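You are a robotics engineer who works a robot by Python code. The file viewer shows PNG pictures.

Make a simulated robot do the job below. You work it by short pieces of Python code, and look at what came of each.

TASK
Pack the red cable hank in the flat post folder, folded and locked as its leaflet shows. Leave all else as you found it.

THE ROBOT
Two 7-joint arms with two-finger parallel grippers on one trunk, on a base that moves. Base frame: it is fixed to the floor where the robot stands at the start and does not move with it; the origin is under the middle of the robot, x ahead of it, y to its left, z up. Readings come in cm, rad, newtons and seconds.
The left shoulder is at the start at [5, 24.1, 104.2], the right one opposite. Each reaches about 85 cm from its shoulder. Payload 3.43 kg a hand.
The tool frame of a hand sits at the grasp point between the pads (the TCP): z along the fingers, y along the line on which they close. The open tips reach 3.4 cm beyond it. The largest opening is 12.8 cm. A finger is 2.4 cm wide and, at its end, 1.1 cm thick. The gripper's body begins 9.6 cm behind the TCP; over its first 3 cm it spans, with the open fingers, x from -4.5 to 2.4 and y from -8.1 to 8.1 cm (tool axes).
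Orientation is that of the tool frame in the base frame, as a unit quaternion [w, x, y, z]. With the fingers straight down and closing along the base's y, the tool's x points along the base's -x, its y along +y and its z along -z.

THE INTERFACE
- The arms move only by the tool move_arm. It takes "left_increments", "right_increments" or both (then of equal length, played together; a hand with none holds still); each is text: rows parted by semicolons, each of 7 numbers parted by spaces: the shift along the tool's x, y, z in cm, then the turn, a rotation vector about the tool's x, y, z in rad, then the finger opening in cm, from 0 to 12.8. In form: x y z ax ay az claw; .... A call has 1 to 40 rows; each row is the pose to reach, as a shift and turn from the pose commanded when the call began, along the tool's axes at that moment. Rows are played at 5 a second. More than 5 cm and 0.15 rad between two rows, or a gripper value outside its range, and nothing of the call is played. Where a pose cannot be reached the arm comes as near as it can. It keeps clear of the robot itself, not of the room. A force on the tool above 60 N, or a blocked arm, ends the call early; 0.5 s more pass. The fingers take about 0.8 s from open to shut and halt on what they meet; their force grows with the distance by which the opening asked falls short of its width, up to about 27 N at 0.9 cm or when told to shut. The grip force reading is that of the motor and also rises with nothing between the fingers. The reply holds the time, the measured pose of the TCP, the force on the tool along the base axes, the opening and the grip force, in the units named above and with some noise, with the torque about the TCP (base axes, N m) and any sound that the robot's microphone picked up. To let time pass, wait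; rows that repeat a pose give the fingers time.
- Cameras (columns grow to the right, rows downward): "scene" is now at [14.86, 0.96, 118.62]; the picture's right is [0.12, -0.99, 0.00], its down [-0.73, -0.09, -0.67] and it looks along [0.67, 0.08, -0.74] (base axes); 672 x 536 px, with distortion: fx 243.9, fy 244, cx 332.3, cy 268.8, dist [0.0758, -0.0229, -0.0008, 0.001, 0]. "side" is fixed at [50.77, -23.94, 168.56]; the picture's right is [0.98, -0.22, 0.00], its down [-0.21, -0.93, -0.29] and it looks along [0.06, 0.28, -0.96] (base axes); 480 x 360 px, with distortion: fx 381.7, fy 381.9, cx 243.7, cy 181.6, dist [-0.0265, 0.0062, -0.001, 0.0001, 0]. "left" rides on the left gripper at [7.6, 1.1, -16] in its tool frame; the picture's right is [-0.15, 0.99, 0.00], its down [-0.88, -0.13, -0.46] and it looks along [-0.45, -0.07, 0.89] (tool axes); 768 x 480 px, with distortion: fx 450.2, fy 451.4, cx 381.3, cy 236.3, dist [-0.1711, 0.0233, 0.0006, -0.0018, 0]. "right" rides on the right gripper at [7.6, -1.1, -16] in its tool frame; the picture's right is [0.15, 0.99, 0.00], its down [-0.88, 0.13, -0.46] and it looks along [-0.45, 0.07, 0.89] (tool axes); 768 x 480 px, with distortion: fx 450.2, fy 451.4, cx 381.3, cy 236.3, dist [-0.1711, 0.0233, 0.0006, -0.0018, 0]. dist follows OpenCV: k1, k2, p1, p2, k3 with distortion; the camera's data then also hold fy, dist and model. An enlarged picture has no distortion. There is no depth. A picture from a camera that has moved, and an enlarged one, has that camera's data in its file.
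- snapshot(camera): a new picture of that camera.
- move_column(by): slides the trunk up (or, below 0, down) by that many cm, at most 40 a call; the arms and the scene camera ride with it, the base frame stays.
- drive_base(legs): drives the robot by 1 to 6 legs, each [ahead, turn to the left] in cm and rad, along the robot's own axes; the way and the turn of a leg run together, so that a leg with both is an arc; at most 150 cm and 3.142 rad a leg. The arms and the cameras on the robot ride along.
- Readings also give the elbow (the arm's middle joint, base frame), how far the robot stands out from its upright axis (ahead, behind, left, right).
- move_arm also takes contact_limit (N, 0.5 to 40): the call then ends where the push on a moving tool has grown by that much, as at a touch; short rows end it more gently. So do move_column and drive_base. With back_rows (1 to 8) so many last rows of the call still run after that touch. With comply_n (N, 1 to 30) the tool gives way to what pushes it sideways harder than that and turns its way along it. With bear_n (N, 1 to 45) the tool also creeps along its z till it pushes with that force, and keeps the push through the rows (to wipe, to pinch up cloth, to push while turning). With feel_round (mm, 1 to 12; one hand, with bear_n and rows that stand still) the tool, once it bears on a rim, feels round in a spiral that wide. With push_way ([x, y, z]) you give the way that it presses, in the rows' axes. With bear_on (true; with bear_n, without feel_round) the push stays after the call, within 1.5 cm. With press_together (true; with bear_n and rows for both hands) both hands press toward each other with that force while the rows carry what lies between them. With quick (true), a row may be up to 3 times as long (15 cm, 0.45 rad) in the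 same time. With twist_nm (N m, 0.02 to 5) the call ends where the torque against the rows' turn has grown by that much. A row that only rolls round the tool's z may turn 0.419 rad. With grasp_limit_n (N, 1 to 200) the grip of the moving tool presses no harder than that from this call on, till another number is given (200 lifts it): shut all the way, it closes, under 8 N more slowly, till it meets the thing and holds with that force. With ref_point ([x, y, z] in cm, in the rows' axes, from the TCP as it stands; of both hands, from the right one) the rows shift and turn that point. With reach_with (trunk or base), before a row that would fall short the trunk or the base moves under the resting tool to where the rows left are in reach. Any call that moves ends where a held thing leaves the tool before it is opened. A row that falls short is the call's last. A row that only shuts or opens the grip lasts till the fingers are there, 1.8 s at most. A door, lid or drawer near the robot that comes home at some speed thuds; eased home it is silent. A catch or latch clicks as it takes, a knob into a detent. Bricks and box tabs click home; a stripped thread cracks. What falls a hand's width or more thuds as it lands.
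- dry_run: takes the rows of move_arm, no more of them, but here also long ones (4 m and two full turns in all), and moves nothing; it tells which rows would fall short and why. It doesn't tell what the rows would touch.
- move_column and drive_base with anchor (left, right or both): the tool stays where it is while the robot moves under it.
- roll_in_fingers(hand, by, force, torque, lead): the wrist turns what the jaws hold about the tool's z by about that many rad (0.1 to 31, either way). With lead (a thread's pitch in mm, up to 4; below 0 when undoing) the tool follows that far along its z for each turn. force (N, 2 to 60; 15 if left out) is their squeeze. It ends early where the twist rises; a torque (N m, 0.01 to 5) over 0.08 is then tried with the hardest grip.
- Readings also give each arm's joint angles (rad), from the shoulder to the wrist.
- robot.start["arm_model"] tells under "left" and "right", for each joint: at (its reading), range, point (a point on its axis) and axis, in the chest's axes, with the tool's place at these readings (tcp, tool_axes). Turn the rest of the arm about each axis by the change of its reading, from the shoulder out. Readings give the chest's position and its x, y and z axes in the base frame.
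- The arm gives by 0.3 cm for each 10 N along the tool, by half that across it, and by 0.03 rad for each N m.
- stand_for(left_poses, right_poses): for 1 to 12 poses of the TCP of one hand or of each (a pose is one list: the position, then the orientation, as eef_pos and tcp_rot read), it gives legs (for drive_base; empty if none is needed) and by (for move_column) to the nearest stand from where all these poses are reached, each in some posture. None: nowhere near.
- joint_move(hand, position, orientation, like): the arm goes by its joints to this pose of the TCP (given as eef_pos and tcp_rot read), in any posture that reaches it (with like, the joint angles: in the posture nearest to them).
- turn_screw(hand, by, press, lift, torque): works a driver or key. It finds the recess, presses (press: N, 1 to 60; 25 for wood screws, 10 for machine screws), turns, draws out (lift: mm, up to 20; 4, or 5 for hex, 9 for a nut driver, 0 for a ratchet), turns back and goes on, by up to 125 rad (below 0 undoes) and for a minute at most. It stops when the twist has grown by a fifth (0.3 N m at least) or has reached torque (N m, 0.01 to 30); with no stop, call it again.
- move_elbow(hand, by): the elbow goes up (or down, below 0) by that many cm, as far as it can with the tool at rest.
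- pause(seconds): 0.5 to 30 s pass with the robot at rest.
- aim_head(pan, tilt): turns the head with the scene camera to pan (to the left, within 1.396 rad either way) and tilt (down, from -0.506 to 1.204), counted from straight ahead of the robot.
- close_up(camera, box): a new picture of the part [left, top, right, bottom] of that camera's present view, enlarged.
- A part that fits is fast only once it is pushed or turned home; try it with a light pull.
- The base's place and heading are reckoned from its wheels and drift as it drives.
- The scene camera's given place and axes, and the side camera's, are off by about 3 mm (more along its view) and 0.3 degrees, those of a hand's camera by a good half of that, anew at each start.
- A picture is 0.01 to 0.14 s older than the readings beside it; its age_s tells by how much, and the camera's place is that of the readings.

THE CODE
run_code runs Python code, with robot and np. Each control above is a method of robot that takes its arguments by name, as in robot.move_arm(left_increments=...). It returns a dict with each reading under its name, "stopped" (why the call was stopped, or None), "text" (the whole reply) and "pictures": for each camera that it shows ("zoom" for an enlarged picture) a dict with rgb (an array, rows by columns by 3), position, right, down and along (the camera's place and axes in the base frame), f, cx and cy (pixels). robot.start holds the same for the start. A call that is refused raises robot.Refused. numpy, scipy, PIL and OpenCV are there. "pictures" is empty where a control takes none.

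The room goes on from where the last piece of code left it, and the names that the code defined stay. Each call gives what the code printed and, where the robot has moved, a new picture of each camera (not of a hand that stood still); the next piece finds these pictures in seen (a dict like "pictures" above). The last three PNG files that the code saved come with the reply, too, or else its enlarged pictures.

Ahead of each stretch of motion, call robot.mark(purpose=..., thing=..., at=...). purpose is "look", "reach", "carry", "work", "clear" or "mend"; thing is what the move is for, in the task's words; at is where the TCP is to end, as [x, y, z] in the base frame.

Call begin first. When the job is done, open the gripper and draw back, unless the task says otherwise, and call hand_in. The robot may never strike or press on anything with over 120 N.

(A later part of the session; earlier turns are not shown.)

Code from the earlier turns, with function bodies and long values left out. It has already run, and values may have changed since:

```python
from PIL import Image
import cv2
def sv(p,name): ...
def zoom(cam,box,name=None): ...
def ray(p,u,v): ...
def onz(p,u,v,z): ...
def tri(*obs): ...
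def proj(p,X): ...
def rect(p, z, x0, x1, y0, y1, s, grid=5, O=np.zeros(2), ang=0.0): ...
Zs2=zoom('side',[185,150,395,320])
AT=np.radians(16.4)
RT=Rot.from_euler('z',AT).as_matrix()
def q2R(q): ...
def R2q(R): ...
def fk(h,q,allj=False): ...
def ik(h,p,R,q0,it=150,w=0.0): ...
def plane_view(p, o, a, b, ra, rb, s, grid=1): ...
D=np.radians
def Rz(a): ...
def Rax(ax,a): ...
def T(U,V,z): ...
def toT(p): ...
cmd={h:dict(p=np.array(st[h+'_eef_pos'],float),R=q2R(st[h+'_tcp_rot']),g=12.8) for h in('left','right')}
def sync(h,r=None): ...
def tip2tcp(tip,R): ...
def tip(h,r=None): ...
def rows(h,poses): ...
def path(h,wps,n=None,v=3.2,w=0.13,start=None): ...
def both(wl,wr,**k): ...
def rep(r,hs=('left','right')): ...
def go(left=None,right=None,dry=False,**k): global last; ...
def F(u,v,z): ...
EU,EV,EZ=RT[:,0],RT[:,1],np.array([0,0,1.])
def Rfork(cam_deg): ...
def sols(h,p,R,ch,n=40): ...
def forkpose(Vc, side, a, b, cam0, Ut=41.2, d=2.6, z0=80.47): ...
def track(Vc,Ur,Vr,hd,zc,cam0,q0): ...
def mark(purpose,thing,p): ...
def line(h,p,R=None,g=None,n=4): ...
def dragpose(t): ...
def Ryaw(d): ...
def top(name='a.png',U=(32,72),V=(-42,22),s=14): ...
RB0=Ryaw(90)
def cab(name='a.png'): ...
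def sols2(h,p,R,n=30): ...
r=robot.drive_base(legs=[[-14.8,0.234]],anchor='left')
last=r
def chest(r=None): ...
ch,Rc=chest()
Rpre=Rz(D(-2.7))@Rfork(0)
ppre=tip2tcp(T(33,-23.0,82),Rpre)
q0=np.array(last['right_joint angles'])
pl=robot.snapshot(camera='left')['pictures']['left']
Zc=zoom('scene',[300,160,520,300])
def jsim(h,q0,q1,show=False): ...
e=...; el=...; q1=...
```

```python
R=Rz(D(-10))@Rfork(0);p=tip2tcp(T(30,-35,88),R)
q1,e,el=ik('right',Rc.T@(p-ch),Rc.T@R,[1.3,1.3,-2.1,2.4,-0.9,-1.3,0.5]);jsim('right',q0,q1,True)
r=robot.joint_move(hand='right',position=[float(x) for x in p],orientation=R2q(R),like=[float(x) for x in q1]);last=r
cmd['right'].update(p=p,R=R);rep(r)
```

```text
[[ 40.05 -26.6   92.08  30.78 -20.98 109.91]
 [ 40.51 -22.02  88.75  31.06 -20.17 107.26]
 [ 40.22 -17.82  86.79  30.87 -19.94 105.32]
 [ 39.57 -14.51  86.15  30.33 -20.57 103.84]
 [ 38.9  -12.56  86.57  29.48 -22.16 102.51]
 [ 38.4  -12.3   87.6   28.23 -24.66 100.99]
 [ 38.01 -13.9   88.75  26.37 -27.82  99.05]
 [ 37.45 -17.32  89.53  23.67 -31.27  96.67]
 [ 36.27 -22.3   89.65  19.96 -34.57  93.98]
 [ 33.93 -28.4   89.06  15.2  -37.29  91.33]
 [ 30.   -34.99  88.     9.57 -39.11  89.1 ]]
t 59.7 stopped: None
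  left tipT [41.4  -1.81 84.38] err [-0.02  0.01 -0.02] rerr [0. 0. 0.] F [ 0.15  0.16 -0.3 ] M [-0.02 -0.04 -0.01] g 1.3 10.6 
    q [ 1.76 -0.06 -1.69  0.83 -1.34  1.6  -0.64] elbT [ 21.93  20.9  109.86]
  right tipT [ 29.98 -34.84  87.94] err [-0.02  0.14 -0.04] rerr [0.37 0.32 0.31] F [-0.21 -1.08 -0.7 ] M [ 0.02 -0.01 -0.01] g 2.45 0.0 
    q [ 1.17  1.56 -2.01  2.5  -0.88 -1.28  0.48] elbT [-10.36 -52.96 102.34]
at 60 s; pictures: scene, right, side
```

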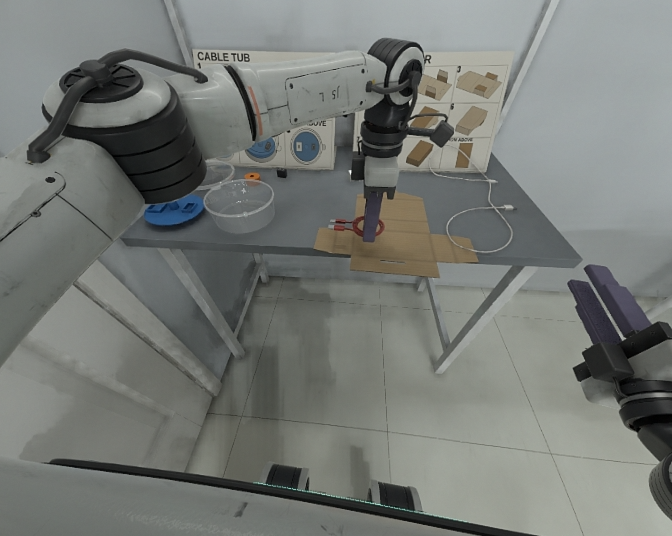

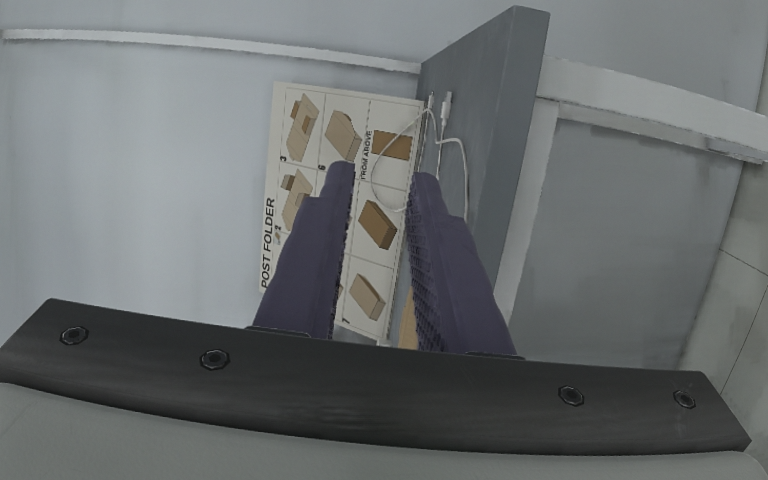

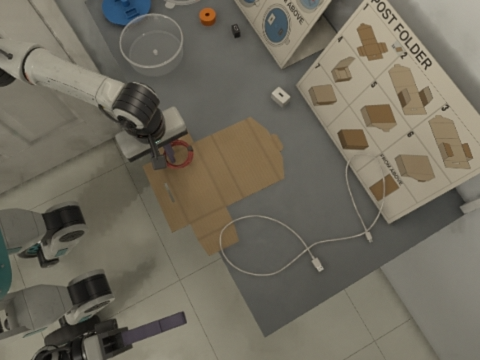

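```python
r=go(right=path('right',[(tip2tcp(T(34,-24.5,80.8),Rpre),Rpre,2.0),(tip2tcp(T(38.3,-23.65,80.2),Rpre),Rpre,2.0)]))
Zr=zoom('right',[250,60,520,330]);Image.fromarray(np.rot90(Zr['rgb'],-1)).save('a.png');zoom('scene',[400,200,520,300],'b.png');
```

```text
t 61.8 stopped: None
  left tipT [41.39 -1.81 84.4 ] err [-0.03 -0.    0.  ] rerr [0. 0. 0.] F [ 0.82 -0.03 -1.2 ] M [ 0.    0.05 -0.01] g 1.3 10.6 
    q [ 1.77 -0.06 -1.69  0.83 -1.34  1.61 -0.64] elbT [ 22.    21.03 109.97]
  right tipT [ 38.38 -23.64  80.23] err [0.08 0.01 0.03] rerr [0.07 0.05 0.03] F [ 0.9  -0.47  0.  ] M [ 0.01 -0.01  0.  ] g 2.03 0.0 
    q [ 1.14  0.98 -2.02  2.15 -0.8  -1.43  0.49] elbT [  4.88 -47.68  95.6 ]
  | right joints allow a turn about the tool's z of: [2.618, -3.665]
at 62 s; pictures: scene, right, side, a.png, b.png
```

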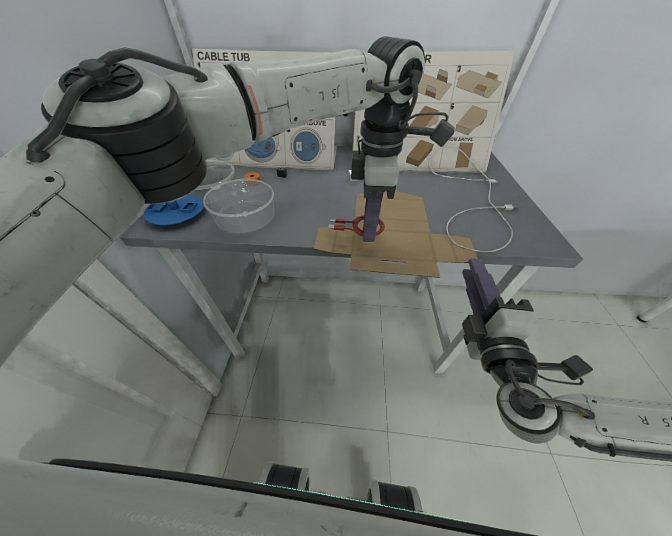

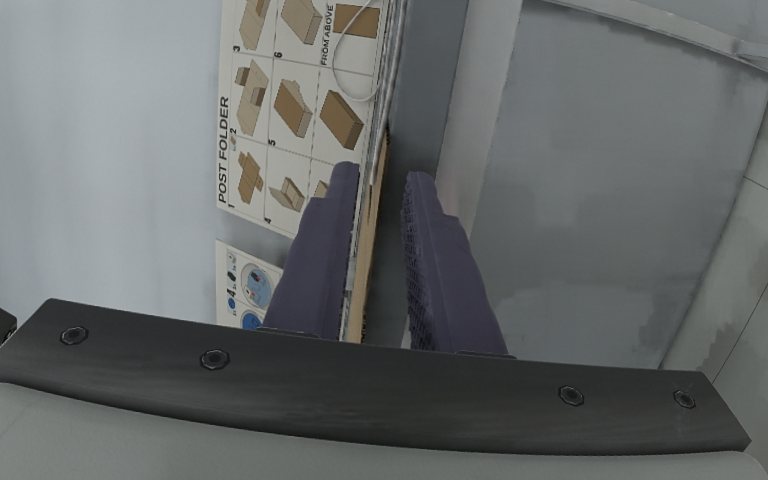

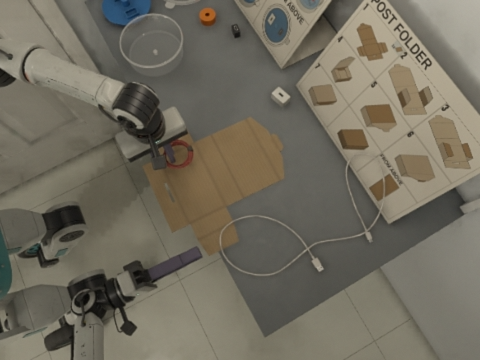

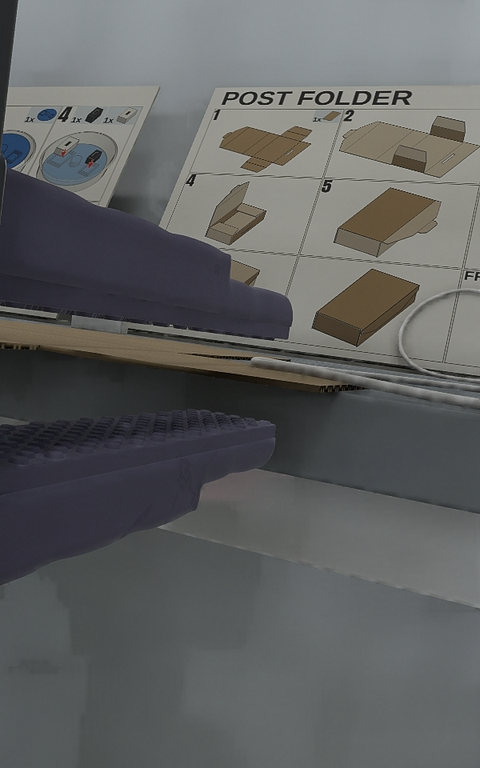

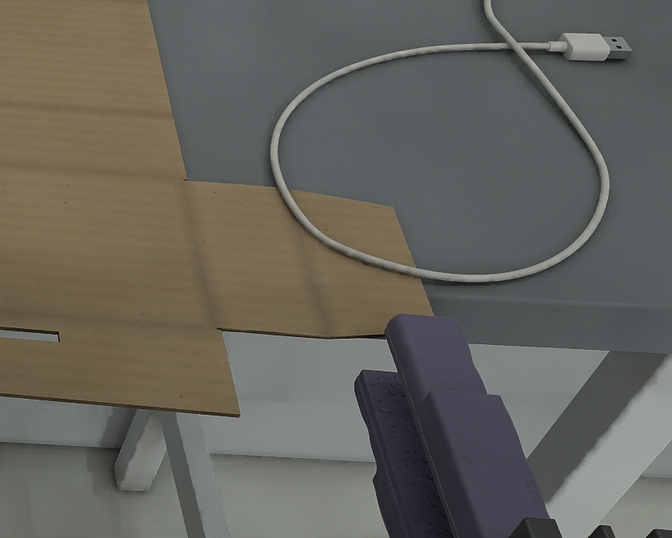

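```python
t0=np.array([41.2,-23.8,80.22])
p=tip2tcp(T(*t0),Rpre)
r=go(right=line('right',p,n=4)+[(p,Rpre,0),(p,Rpre,0)],grasp_limit_n=8)
c0=np.array([44.25,-8.0,0]);a0=D(-2.7);c1=np.array([43.3,-0.5,0]);relR=Rz(-a0)@(t0-c0);print(relR)
def sl(t):
    a=a0*(1-t);R=Rz(a)@Rfork(0);return tip2tcp(RT@(c0+(c1-c0)*t+Rz(a)@relR),R),R,0
mark('carry','post folder',sl(1)[0])
r=go(right=[sl(t) for t in(0.06,0.22,0.45,0.7,0.9,1)])
def top(name='a.png',U=(32,72),V=(-42,22),s=14):
    Zc=zoom('scene',[250,160,530,320]);Zd=zoom('side',[125,85,385,300])
    a=rect(Zd,80.55,*U,*V,s,grid=5,ang=AT);c=rect(Zc,80.5,*U,*V,s,grid=5,ang=AT)
    Image.fromarray(np.hstack([a,c])).save(name)
top()
def cab(name='b.png'):
    Zd=zoom('side',[185,150,395,320])
    a=rect(Zd,80.55,38,84,-46,-12,22,grid=2,ang=AT);b=rect(Zs2,80.55,38,84,-46,-12,22,grid=0,ang=AT)
    m=b.min(2)>120;a[m]=a[m]*0.5+np.array([127,0,0]);Image.fromarray(a).save(name)
cab()
```

```text
t 64.4 stopped: None
  left tipT [41.4  -1.82 84.38] err [-0.02 -0.   -0.02] rerr [0. 0. 0.] F [-0.58  0.17  0.1 ] M [-0.05  0.01 -0.01] g 1.3 10.1 
    q [ 1.77 -0.06 -1.69  0.83 -1.34  1.61 -0.64] elbT [ 22.    21.03 109.97]
  right tipT [ 41.18 -23.73  80.31] err [-0.02  0.06  0.09] rerr [0.07 0.05 0.03] F [-0.72 -0.31  0.2 ] M [-0.03 -0.   -0.02] g 0.13 10.6 
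    q [ 1.16  0.96 -1.98  2.08 -0.75 -1.36  0.5 ] elbT [  5.62 -47.01  95.47]
  | right joints allow a turn about the tool's z of: [2.793, -3.84]
[ -2.3  -15.93  80.22]
t 66.0 stopped: None
  left tipT [41.4  -1.82 84.38] err [-0.02 -0.   -0.02] rerr [0. 0. 0.] F [ 0.08  0.29 -1.1 ] M [-0.01 -0.01 -0.01] g 1.3 11.0 
    q [ 1.77 -0.06 -1.69  0.83 -1.34  1.61 -0.64] elbT [ 21.8   21.02 109.77]
  right tipT [ 40.97 -16.33  80.3 ] err [-0.02  0.11  0.09] rerr [-0.03  0.18 -0.37] F [-0.85 -0.06  0.6 ] M [-0.04  0.02 -0.01] g 0.13 11.0 
    q [ 1.12  0.76 -1.95  2.07 -0.71 -1.48  0.4 ] elbT [  9.13 -43.32  93.22]
  | right joints allow a turn about the tool's z of: [4.014, -3.84]
at 66 s; pictures: scene, right, side, a.png, b.png
```

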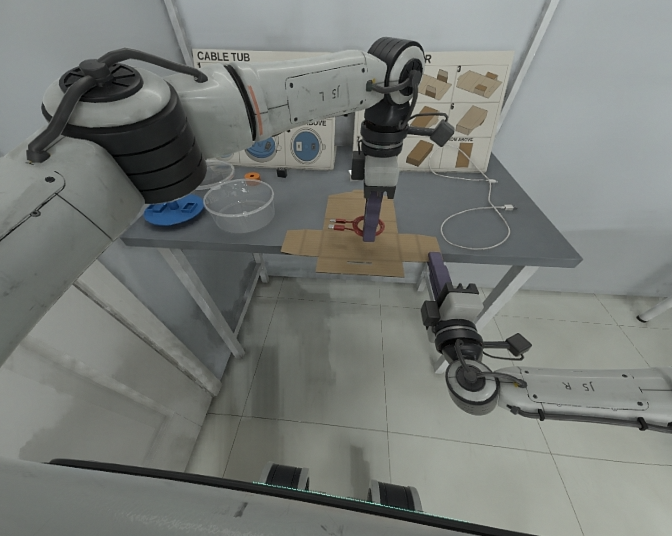

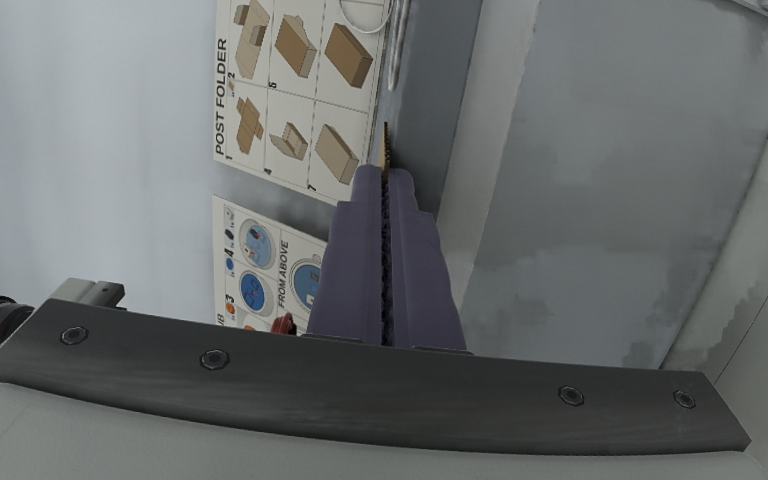

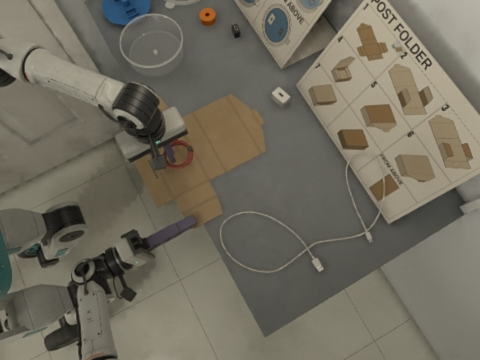

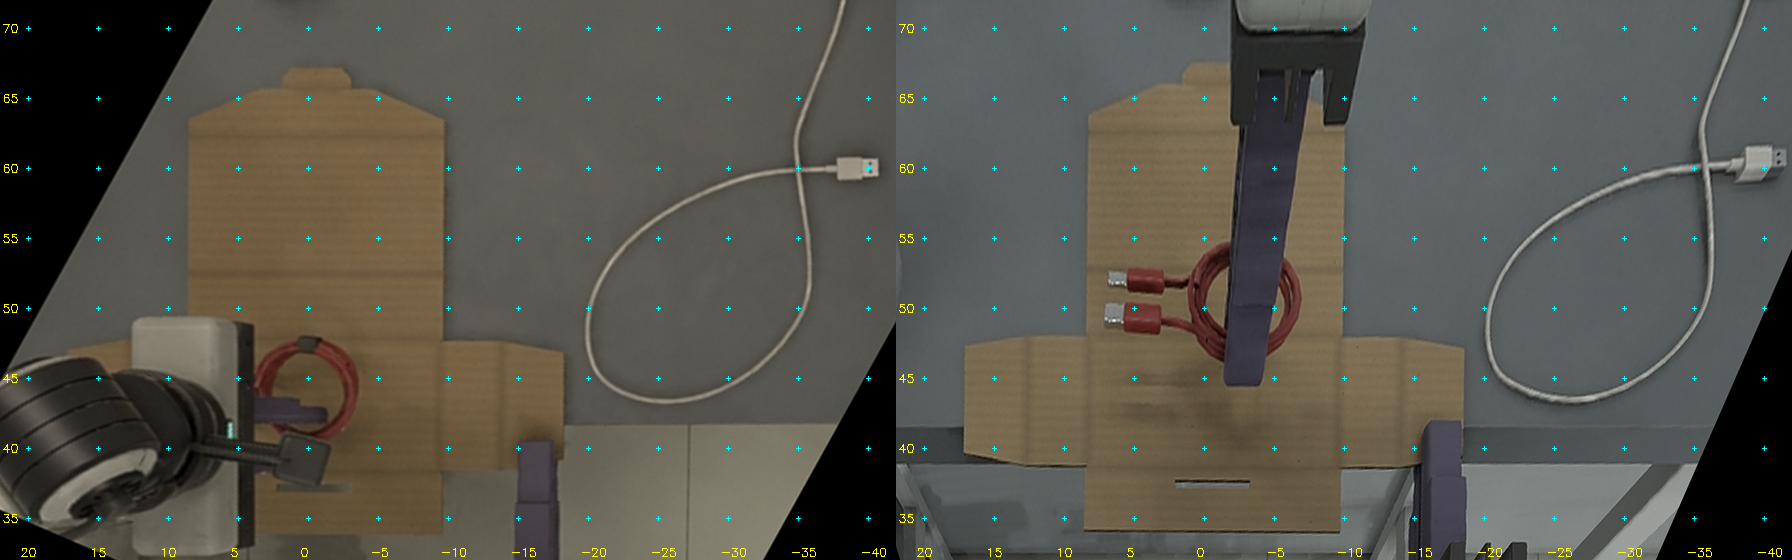

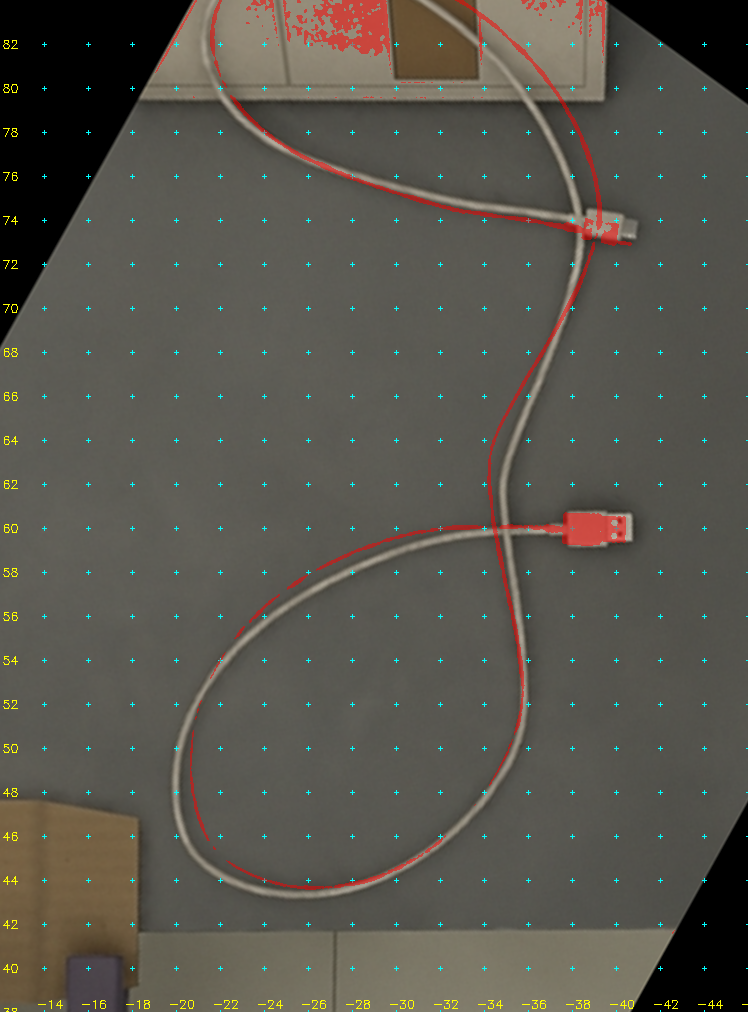

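```python
mark('carry','red cable hank',tip2tcp(T(40.85,-2.1,80.4),RB0))
cmd['left']['g']=0
P=path('left',[(tip2tcp(T(40.85,-2.1,82),RB0),RB0,0),(tip2tcp(T(40.85,-2.1,80.5),RB0),RB0,0)],n=5)
P+=[(tip2tcp(T(U,-2.1,z),RB0),RB0,3.0) for U,z in[(40.85,80.5),(40.85,80.5),(41.0,80.5),(41.4,80.45),(41.55,80.25)]]
r=go(left=P)
mark('work','hold the post folder down',P[-1][0])
r=go(left=[P[-1]]*4,bear_n=5,bear_on=True)
pl=robot.snapshot(camera='left')['pictures']['left']
Image.fromarray(rect(pl,80.25,32,58,-16,10,36,grid=1,ang=AT)).save('a.png');zoom('scene',[275,180,445,300],'b.png');
```

```text
t 68.6 stopped: None
  left tipT [41.57 -2.05 80.27] err [0.03 0.06 0.02] rerr [-0.05  0.25 -0.14] F [-0.19  0.78 -0.4 ] M [ 0.03 -0.02  0.01] g 3.03 0.0 
    q [ 1.7  -0.06 -1.72  0.84 -1.37  1.54 -0.64] elbT [ 22.36  20.89 107.76]
  right tipT [ 40.97 -16.35  80.31] err [-0.03  0.09  0.1 ] rerr [-0.1   0.13 -0.3 ] F [-0.6   0.07  0.4 ] M [-0.02 -0.01  0.01] g 0.13 11.1 
    q [ 1.12  0.77 -1.95  2.07 -0.71 -1.47  0.4 ] elbT [  9.13 -43.32  93.22]
  | left joints allow a turn about the tool's z of: [2.269, -3.665]
t 69.6 stopped: None
  left tipT [41.49 -2.08 80.17] err [-0.06  0.02 -0.08] rerr [-0.07  0.09 -0.05] F [-1.01  0.82  5.2 ] M [ 0.02 -0.03  0.01] g 3.02 0.6 
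    q [ 1.7  -0.06 -1.72  0.84 -1.37  1.54 -0.64] elbT [ 21.94  20.91 107.51]
  right tipT [ 40.96 -16.35  80.34] err [-0.04  0.1   0.12] rerr [ 0.   0.  -0.3] F [ 0.89 -0.89 -0.5 ] M [-0.01  0.   -0.03] g 0.13 10.9 
    q [ 1.12  0.76 -1.95  2.07 -0.71 -1.47  0.4 ] elbT [  9.13 -43.32  93.22]
  | left joints allow a turn about the tool's z of: [2.269, -3.665]
at 70 s; pictures: scene, left, side, a.png, b.png
```

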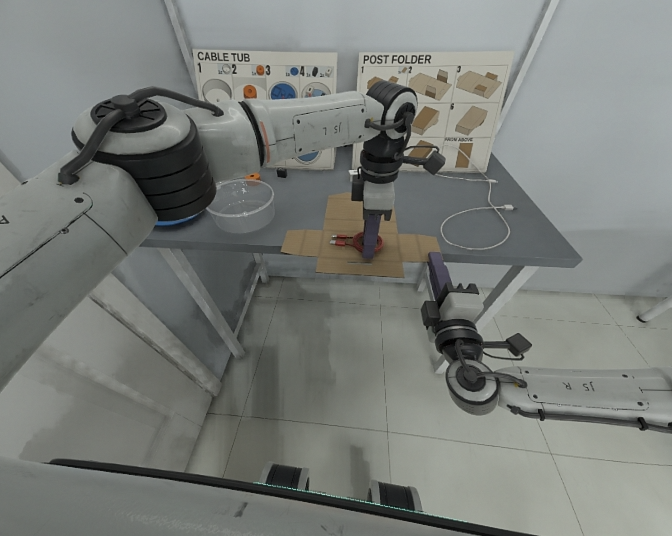

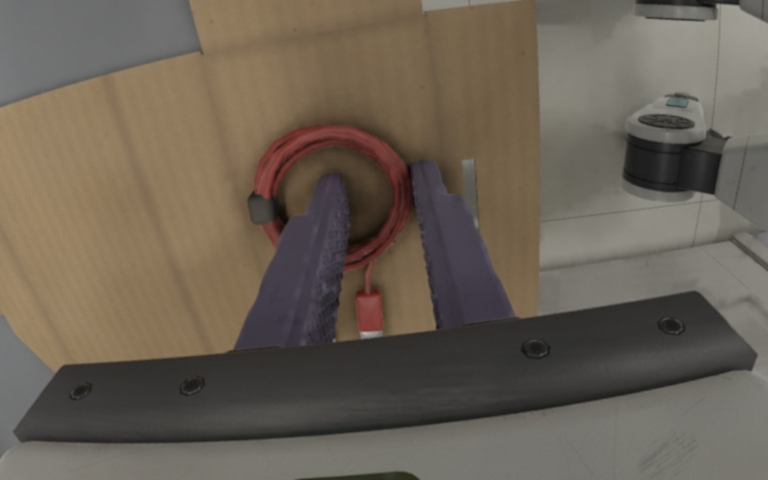

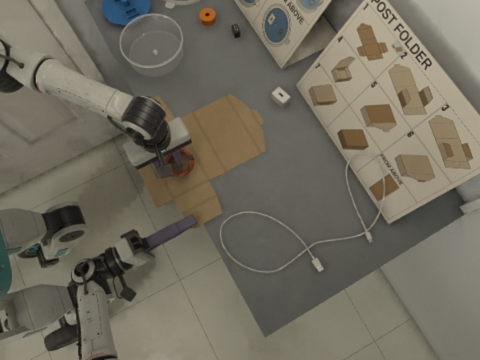

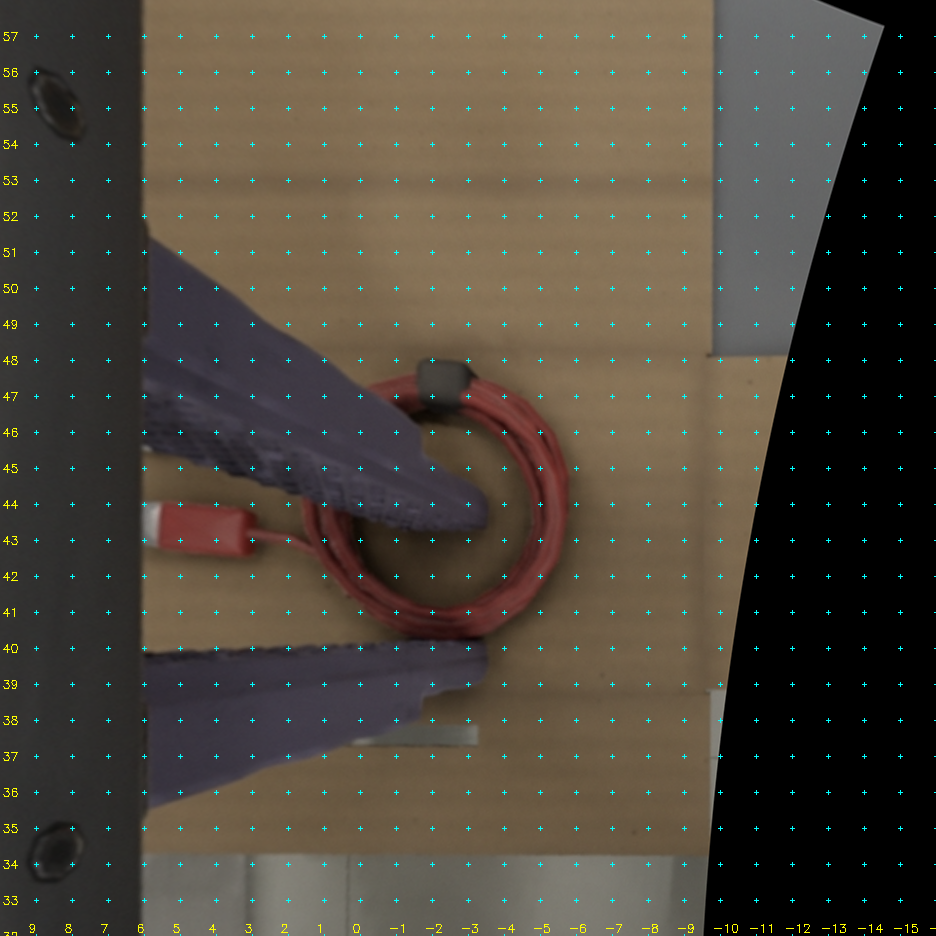

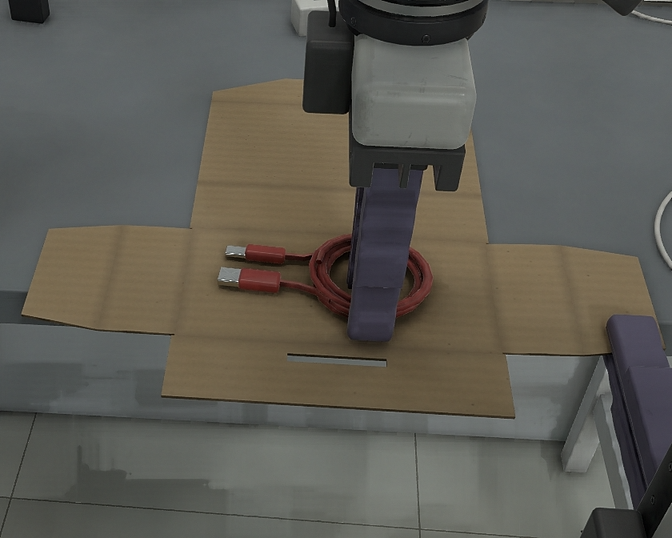

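```python
ZH=80.22
def fork(Vh,side,a,b,sl=0,Ut=41.8,d=2.55,g=0.45,yaw=0):
    # Vh: V of the floor crease; a wall angle, b flap angle, sl extra roll for the play in the fork
    v=4.35*np.cos(D(a))+d*np.cos(D(b));z=ZH+4.35*np.sin(D(a))+d*np.sin(D(b))
    R=Rz(D(yaw))@Rfork((0 if side<0 else 180)-side*(b+sl));return tip2tcp(T(Ut,Vh+side*v,z),R),R,g
def wallsweep(Vh,side,amax,n=16,U0=41.1):
    vel=np.minimum(np.minimum(np.arange(1,n+1),np.arange(n,0,-1))/2,1);t=np.cumsum(vel)/vel.sum()
    return [fork(Vh,side,a,a,sl=6*min(1,a/60),Ut=U0+(41.8-U0)*np.clip((a-20)/30,0,1)) for a in amax*t]
P1s=wallsweep(-9.6,-1,110)
for bmax in(195,215):
    P2s=[fork(-9.6,-1,110-22*t,110+(bmax-110)*t,sl=6) for t in np.linspace(0,1,14)[1:]]
    go(right=P1s+P2s,dry=True)
```

```text
every row is in reach
every row is in reach
at 70 s; pictures: scene, side
```

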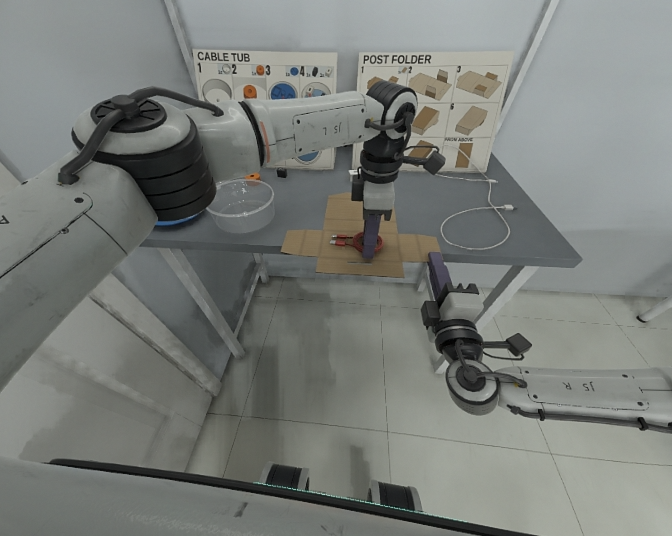

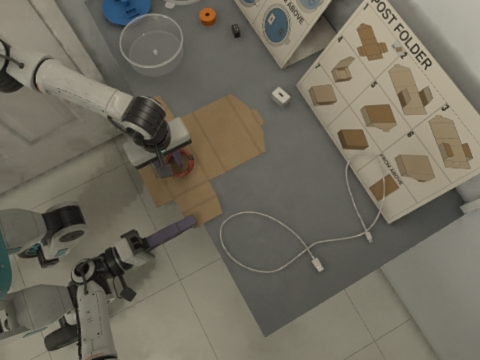

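```python
mark('work','fold up the right side wall of the post folder',P1s[-1][0])
c=cmd['right']
r=go(right=[(c['p'],c['R'],0.45)]+P1s+[P1s[-1]]*2)
zoom('scene',[320,180,440,280],'a.png')
Zr=zoom('right',[200,60,570,340],'b.png')
```

```text
t 73.6 stopped: None
  left tipT [41.5  -2.09 80.17] err [-0.05  0.02 -0.08] rerr [-0.09 -0.07 -0.05] F [-1.05  1.04  6.5 ] M [ 0.01  0.02 -0.01] g 3.03 0.0 
    q [ 1.7  -0.06 -1.72  0.84 -1.37  1.54 -0.64] elbT [ 21.94  20.91 107.51]
  right tipT [41.61 -7.4  86.74] err [-0.19 -0.16  0.05] rerr [-0.07  0.11 -0.07] F [-0.66 -0.12  0.6 ] M [ 0.    0.01 -0.01] g 0.47 0.3 
    q [ 1.5   0.39 -2.14  2.09 -0.3  -1.74 -1.55] elbT [ 17.86 -33.67 101.01]
  | right joints allow a turn about the tool's z of: [5.76, -1.92]
at 74 s; pictures: scene, right, side, a.png, b.png
```

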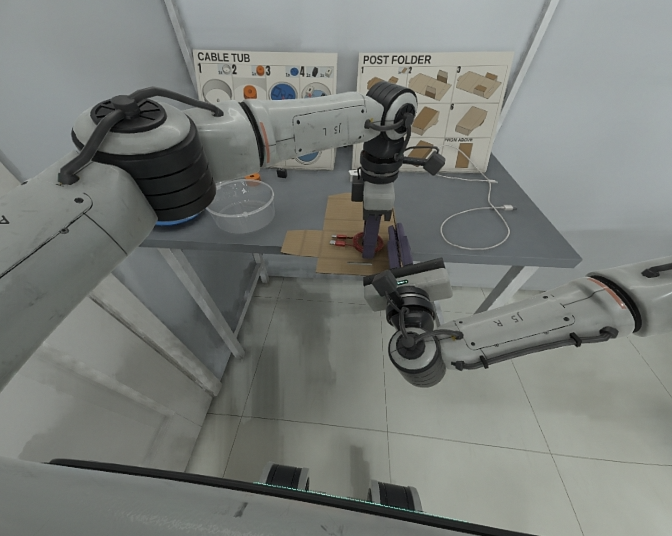

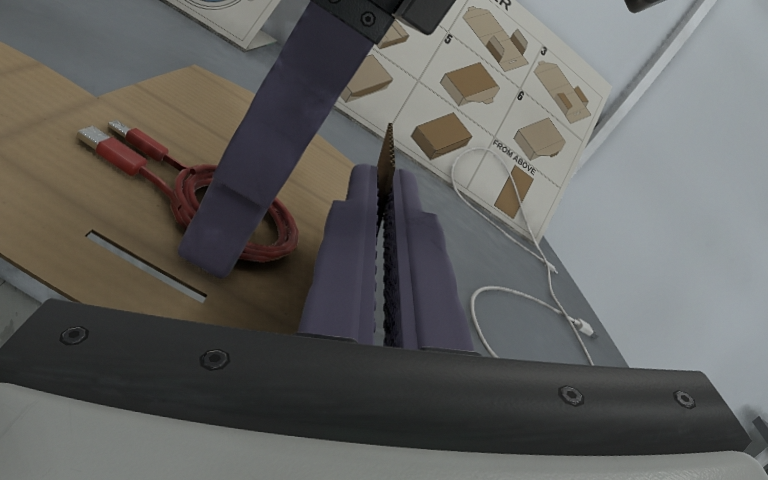

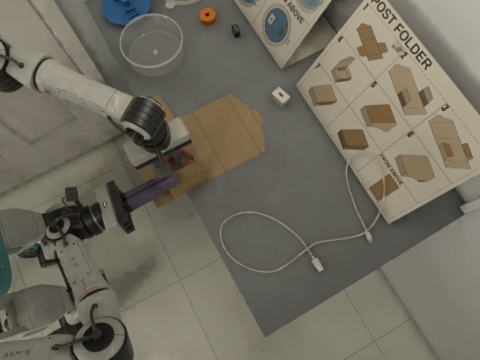

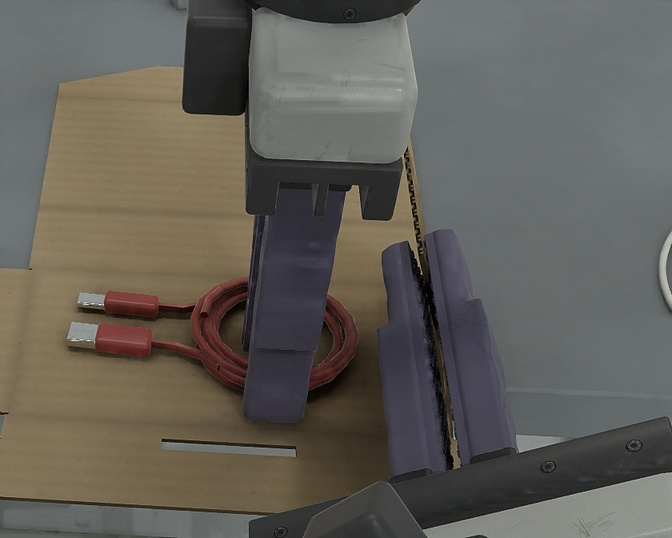

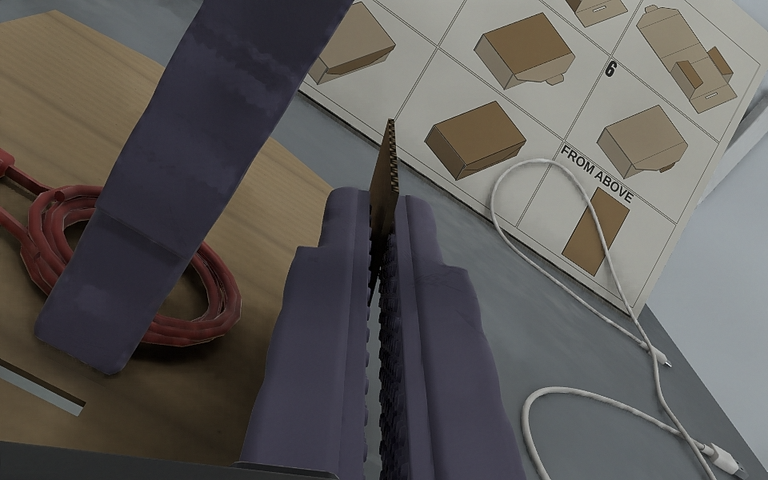

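```python
r=go(right=[fork(-9.6,-1,a,a,sl=s,g=g) for a,s,g in[(106,3,2),(100,1,4),(94,0,5),(90,0,5)]])
CO=dict(scene=T(0.15,0.15,-0.25),side=T(0.4,-0.2,-0.3),left=np.zeros(3),right=np.zeros(3))
def zoomc(cam,box,name=None):
    p=dict(zoom(cam,box,name));p['position']=np.array(p['position'])+CO[cam];return p
BX=dict(U=43.5,V=-0.7,z=80.25,yaw=0,pitch=0,roll=0,rw=0,rf=0,lw=0,lf=0,fw=0,bw=0,lid=0,flap=0,tab=0)
def model(B):
    M={};Rb=Rz(D(B['yaw']))@Rax([0,1,0],D(B['pitch']))@Rax([1,0,0],D(B['roll']));o=np.array([B['U'],B['V'],B['z']])
    def chain(o0,out,lat,items):
        a=0;o0=np.array(o0,float);out=np.array(out,float);lat=np.array(lat,float)
        for nm,L,pts in items:
            a+=D(B[nm]);d=out*np.cos(a)+EZ*np.sin(a)
            M[nm]=np.array([o0+d*s+lat*t for s,t in pts+[(s,-t) for s,t in pts[::-1]]])
            if nm=='fw': M['slot']=np.array([o0+d*s+lat*t for s,t in[(0.92,2.65),(1.45,2.65),(1.45,-2.65),(0.92,-2.65)]])
            o0=o0+d*L
    M['base']=np.array([[4.72,8.92,0],[4.72,-8.92,0],[-4.72,-8.92,0],[-4.72,8.92,0]])
    for s,k in((-1,'r'),(1,'l')):
        chain([0,s*8.92,0],[0,s,0],[-1,0,0],[(k+'w',4.35,[(0,4.62),(4.35,4.62)]),(k+'f',4.5,[(0,4.62),(4.5,3.82)])])
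    chain([-4.72,0,0],[-1,0,0],[0,1,0],[('fw',4.5,[(0,9.1),(4.5,9.1)])])
    chain([4.72,0,0],[1,0,0],[0,1,0],[('bw',4.6,[(0,9.1),(4.6,9.1)]),('lid',9.82,[(0,9.1),(9.82,9.1)]),('flap',3.45,[(0,9.1),(1.25,9.1),(3.45,4.0)]),('tab',1.5,[(0,2.48),(0.7,2.48),(1.5,1.75)])])
    return {k:(RT@(o[:,None]+Rb@v.T)).T for k,v in M.items()}
def over(p,B,keys=None):
    im=p['rgb'].copy()
    for k,v in model(B).items():
        if keys and k not in keys: continue
        uv=proj(p,v);cv2.polylines(im,[np.round(uv*8).astype(np.int32)],True,(0,255,0),1,cv2.LINE_AA,3)
    return (0.55*im+0.45*p['rgb']).astype(np.uint8)
Za=zoomc('scene',[340,190,450,280],'a.png');Zb=zoomc('right',[200,60,570,340],'b.png');Zs_=zoomc('side',[150,130,230,210],'c.png')
```

```text
t 74.7 stopped: None
  left tipT [41.51 -2.09 80.17] err [-0.04  0.02 -0.08] rerr [-0.09 -0.07 -0.05] F [ 0.48 -0.14  6.4 ] M [ 0.03  0.04 -0.01] g 3.03 0.2 
    q [ 1.7  -0.06 -1.72  0.84 -1.37  1.54 -0.64] elbT [ 21.94  20.91 107.51]
  right tipT [41.68 -9.58 87.13] err [-0.12  0.02  0.01] rerr [ 0.16 -0.02  0.02] F [-0.49 -0.59  0.3 ] M [0.03 0.02 0.02] g 5.06 0.4 
    q [ 1.4   0.53 -2.03  2.14 -0.41 -1.67 -1.21] elbT [ 15.97 -37.34  98.56]
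  | right joints allow a turn about the tool's z of: [5.411, -2.443]
at 75 s; pictures: scene, right, side, a.png, b.png, c.png
```

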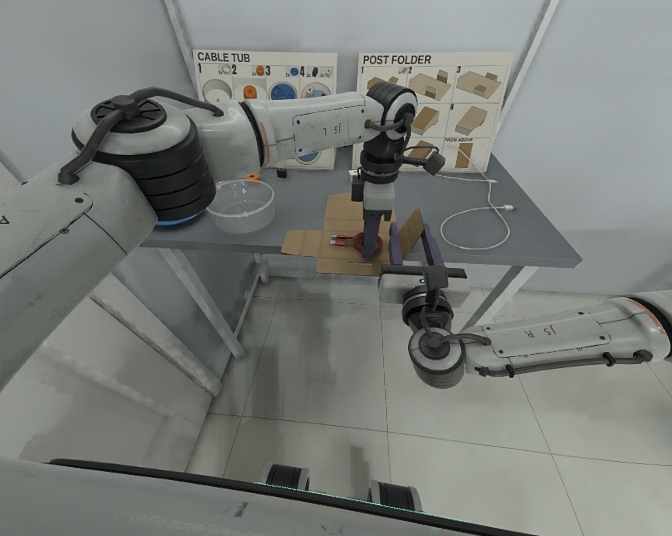

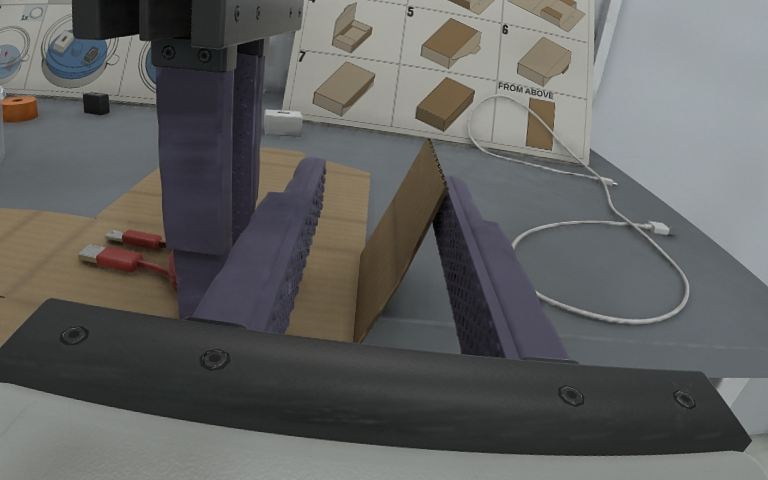

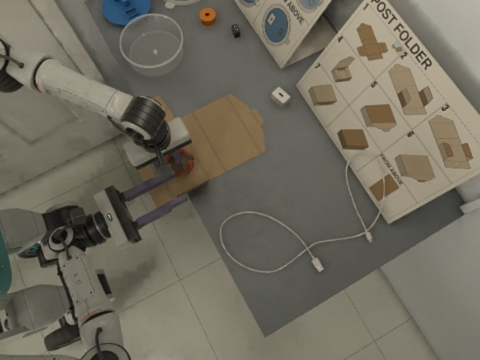

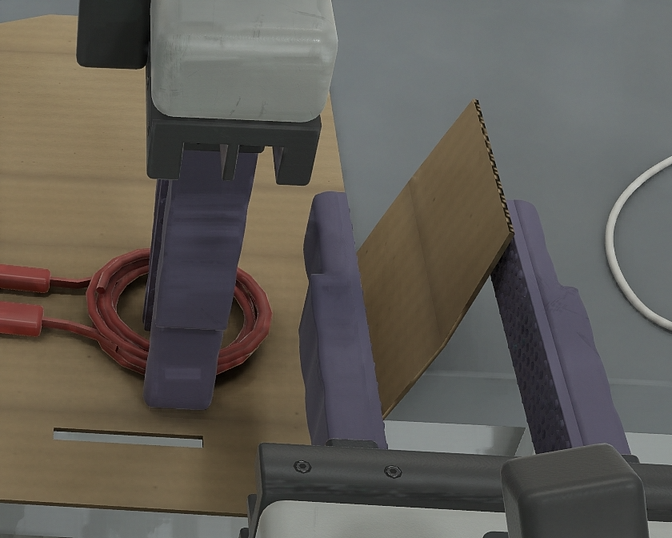

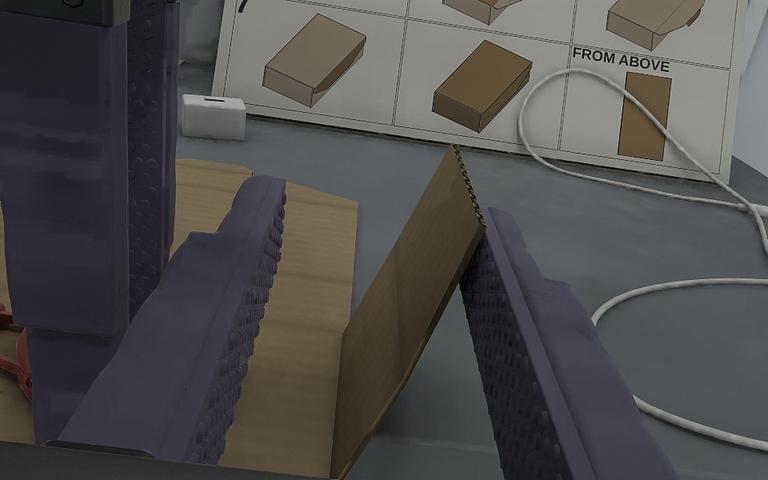

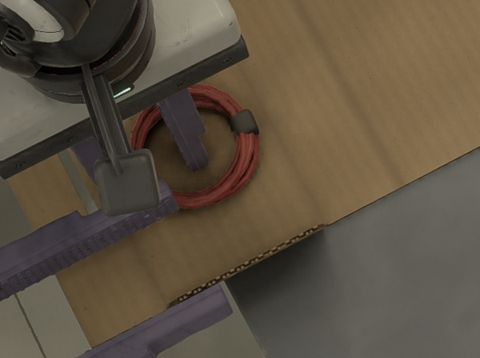

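```python
mark('look','spring-back of the right side wall',fork(-9.6,-1,60,60)[0])
r=go(right=[fork(-9.6,-1,a,a,g=5) for a in(85,77,69,62,58)])
Za=zoomc('scene',[350,190,460,280]);Zb=zoomc('right',[200,60,570,340]);Zs_=zoomc('side',[150,130,230,210])
sv(Za,'a.png');sv(Zb,'b.png');sv(Zs_,'c.png')
```

```text
t 76.2 stopped: None
  left tipT [41.51 -2.1  80.17] err [-0.04  0.02 -0.08] rerr [-0.25 -0.05  0.02] F [-0.34  0.62  5.9 ] M [0.03 0.   0.01] g 3.03 0.1 
    q [ 1.7  -0.06 -1.72  0.84 -1.37  1.54 -0.64] elbT [ 21.94  20.91 107.51]
  right tipT [ 41.81 -13.34  86.03] err [ 0.01 -0.09 -0.04] rerr [-0.06 -0.06  0.08] F [0.39 0.62 0.9 ] M [ 0.01 -0.    0.03] g 5.05 0.1 
    q [ 1.27  0.69 -1.94  2.16 -0.53 -1.54 -0.7 ] elbT [ 12.27 -41.64  95.93]
  | right joints allow a turn about the tool's z of: [5.061, -2.793]
at 76 s; pictures: scene, right, side, a.png, b.png, c.png
```

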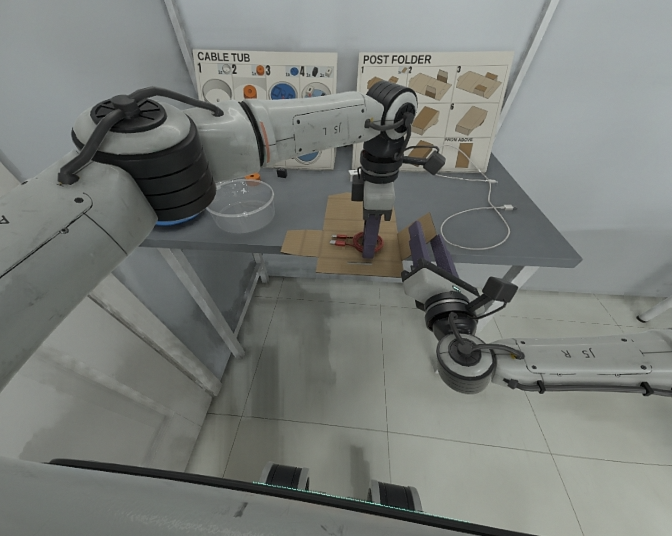

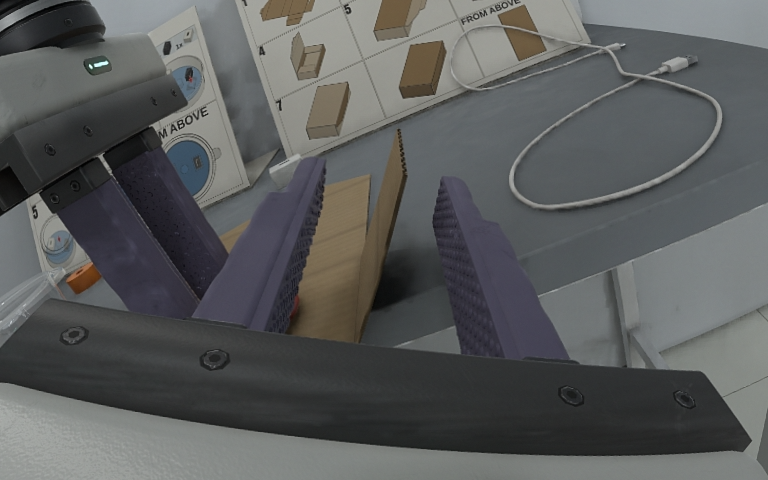

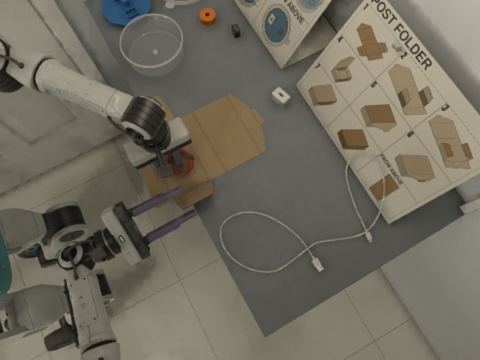

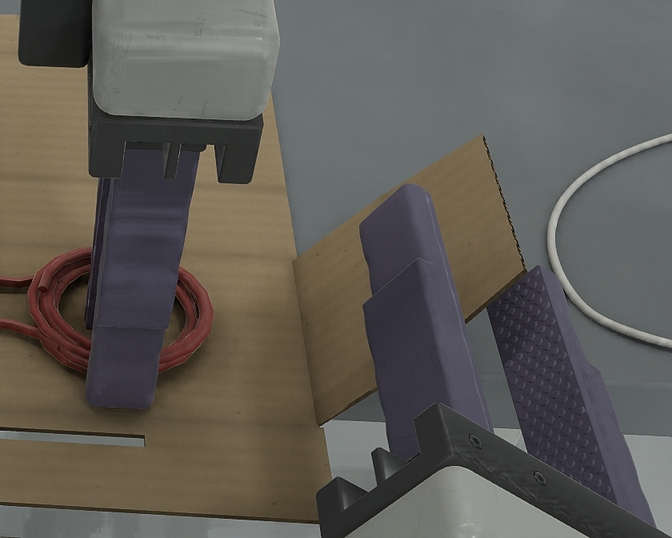

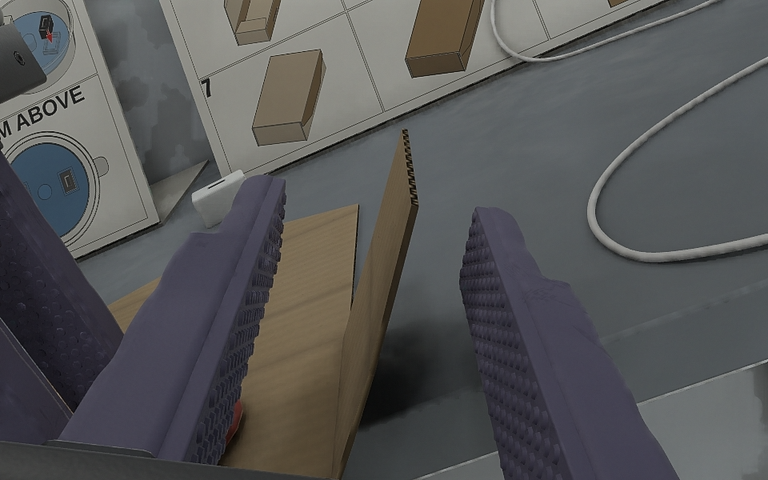

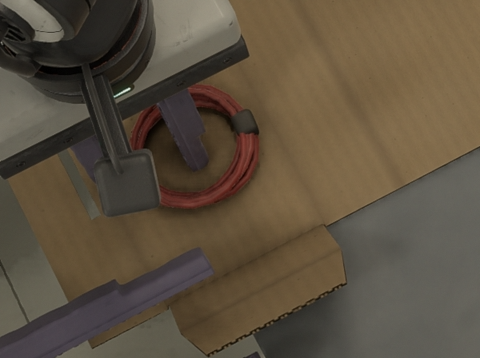

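```python
for o in [((Za,483,136),(Zb,402,130),(Zs_,346,282)),((Za,524,270),(Zb,412,204),(Zs_,208,355)),((Za,293,261),(Zb,354,299),(Zs_,323,225))]:
    X,e=tri(*o);X=toT(X);print(X,e,np.degrees(np.arctan2(X[2]-80.25,-(X[1]+9.6))),np.hypot(X[2]-80.25,X[1]+9.6))
BX.update(rw=53,rf=0)
Image.fromarray(over(Za,BX)).save('a.png');Image.fromarray(over(Zb,BX)).save('b.png');Image.fromarray(over(Zs_,BX)).save('c.png')
```

```text
[ 47.23 -14.95  87.1 ] [0.08, 0.17, 0.12] 52.052494138526086 8.692824140113313
[ 39.67 -14.91  87.08] [0.08, 0.15, 0.14] 52.16641285183574 8.653877227739978
[48.08 -9.94 80.93] [0.77, 0.78, 0.05] 62.99746497383933 0.7579648790753816
at 76 s; pictures: a.png, b.png, c.png
```

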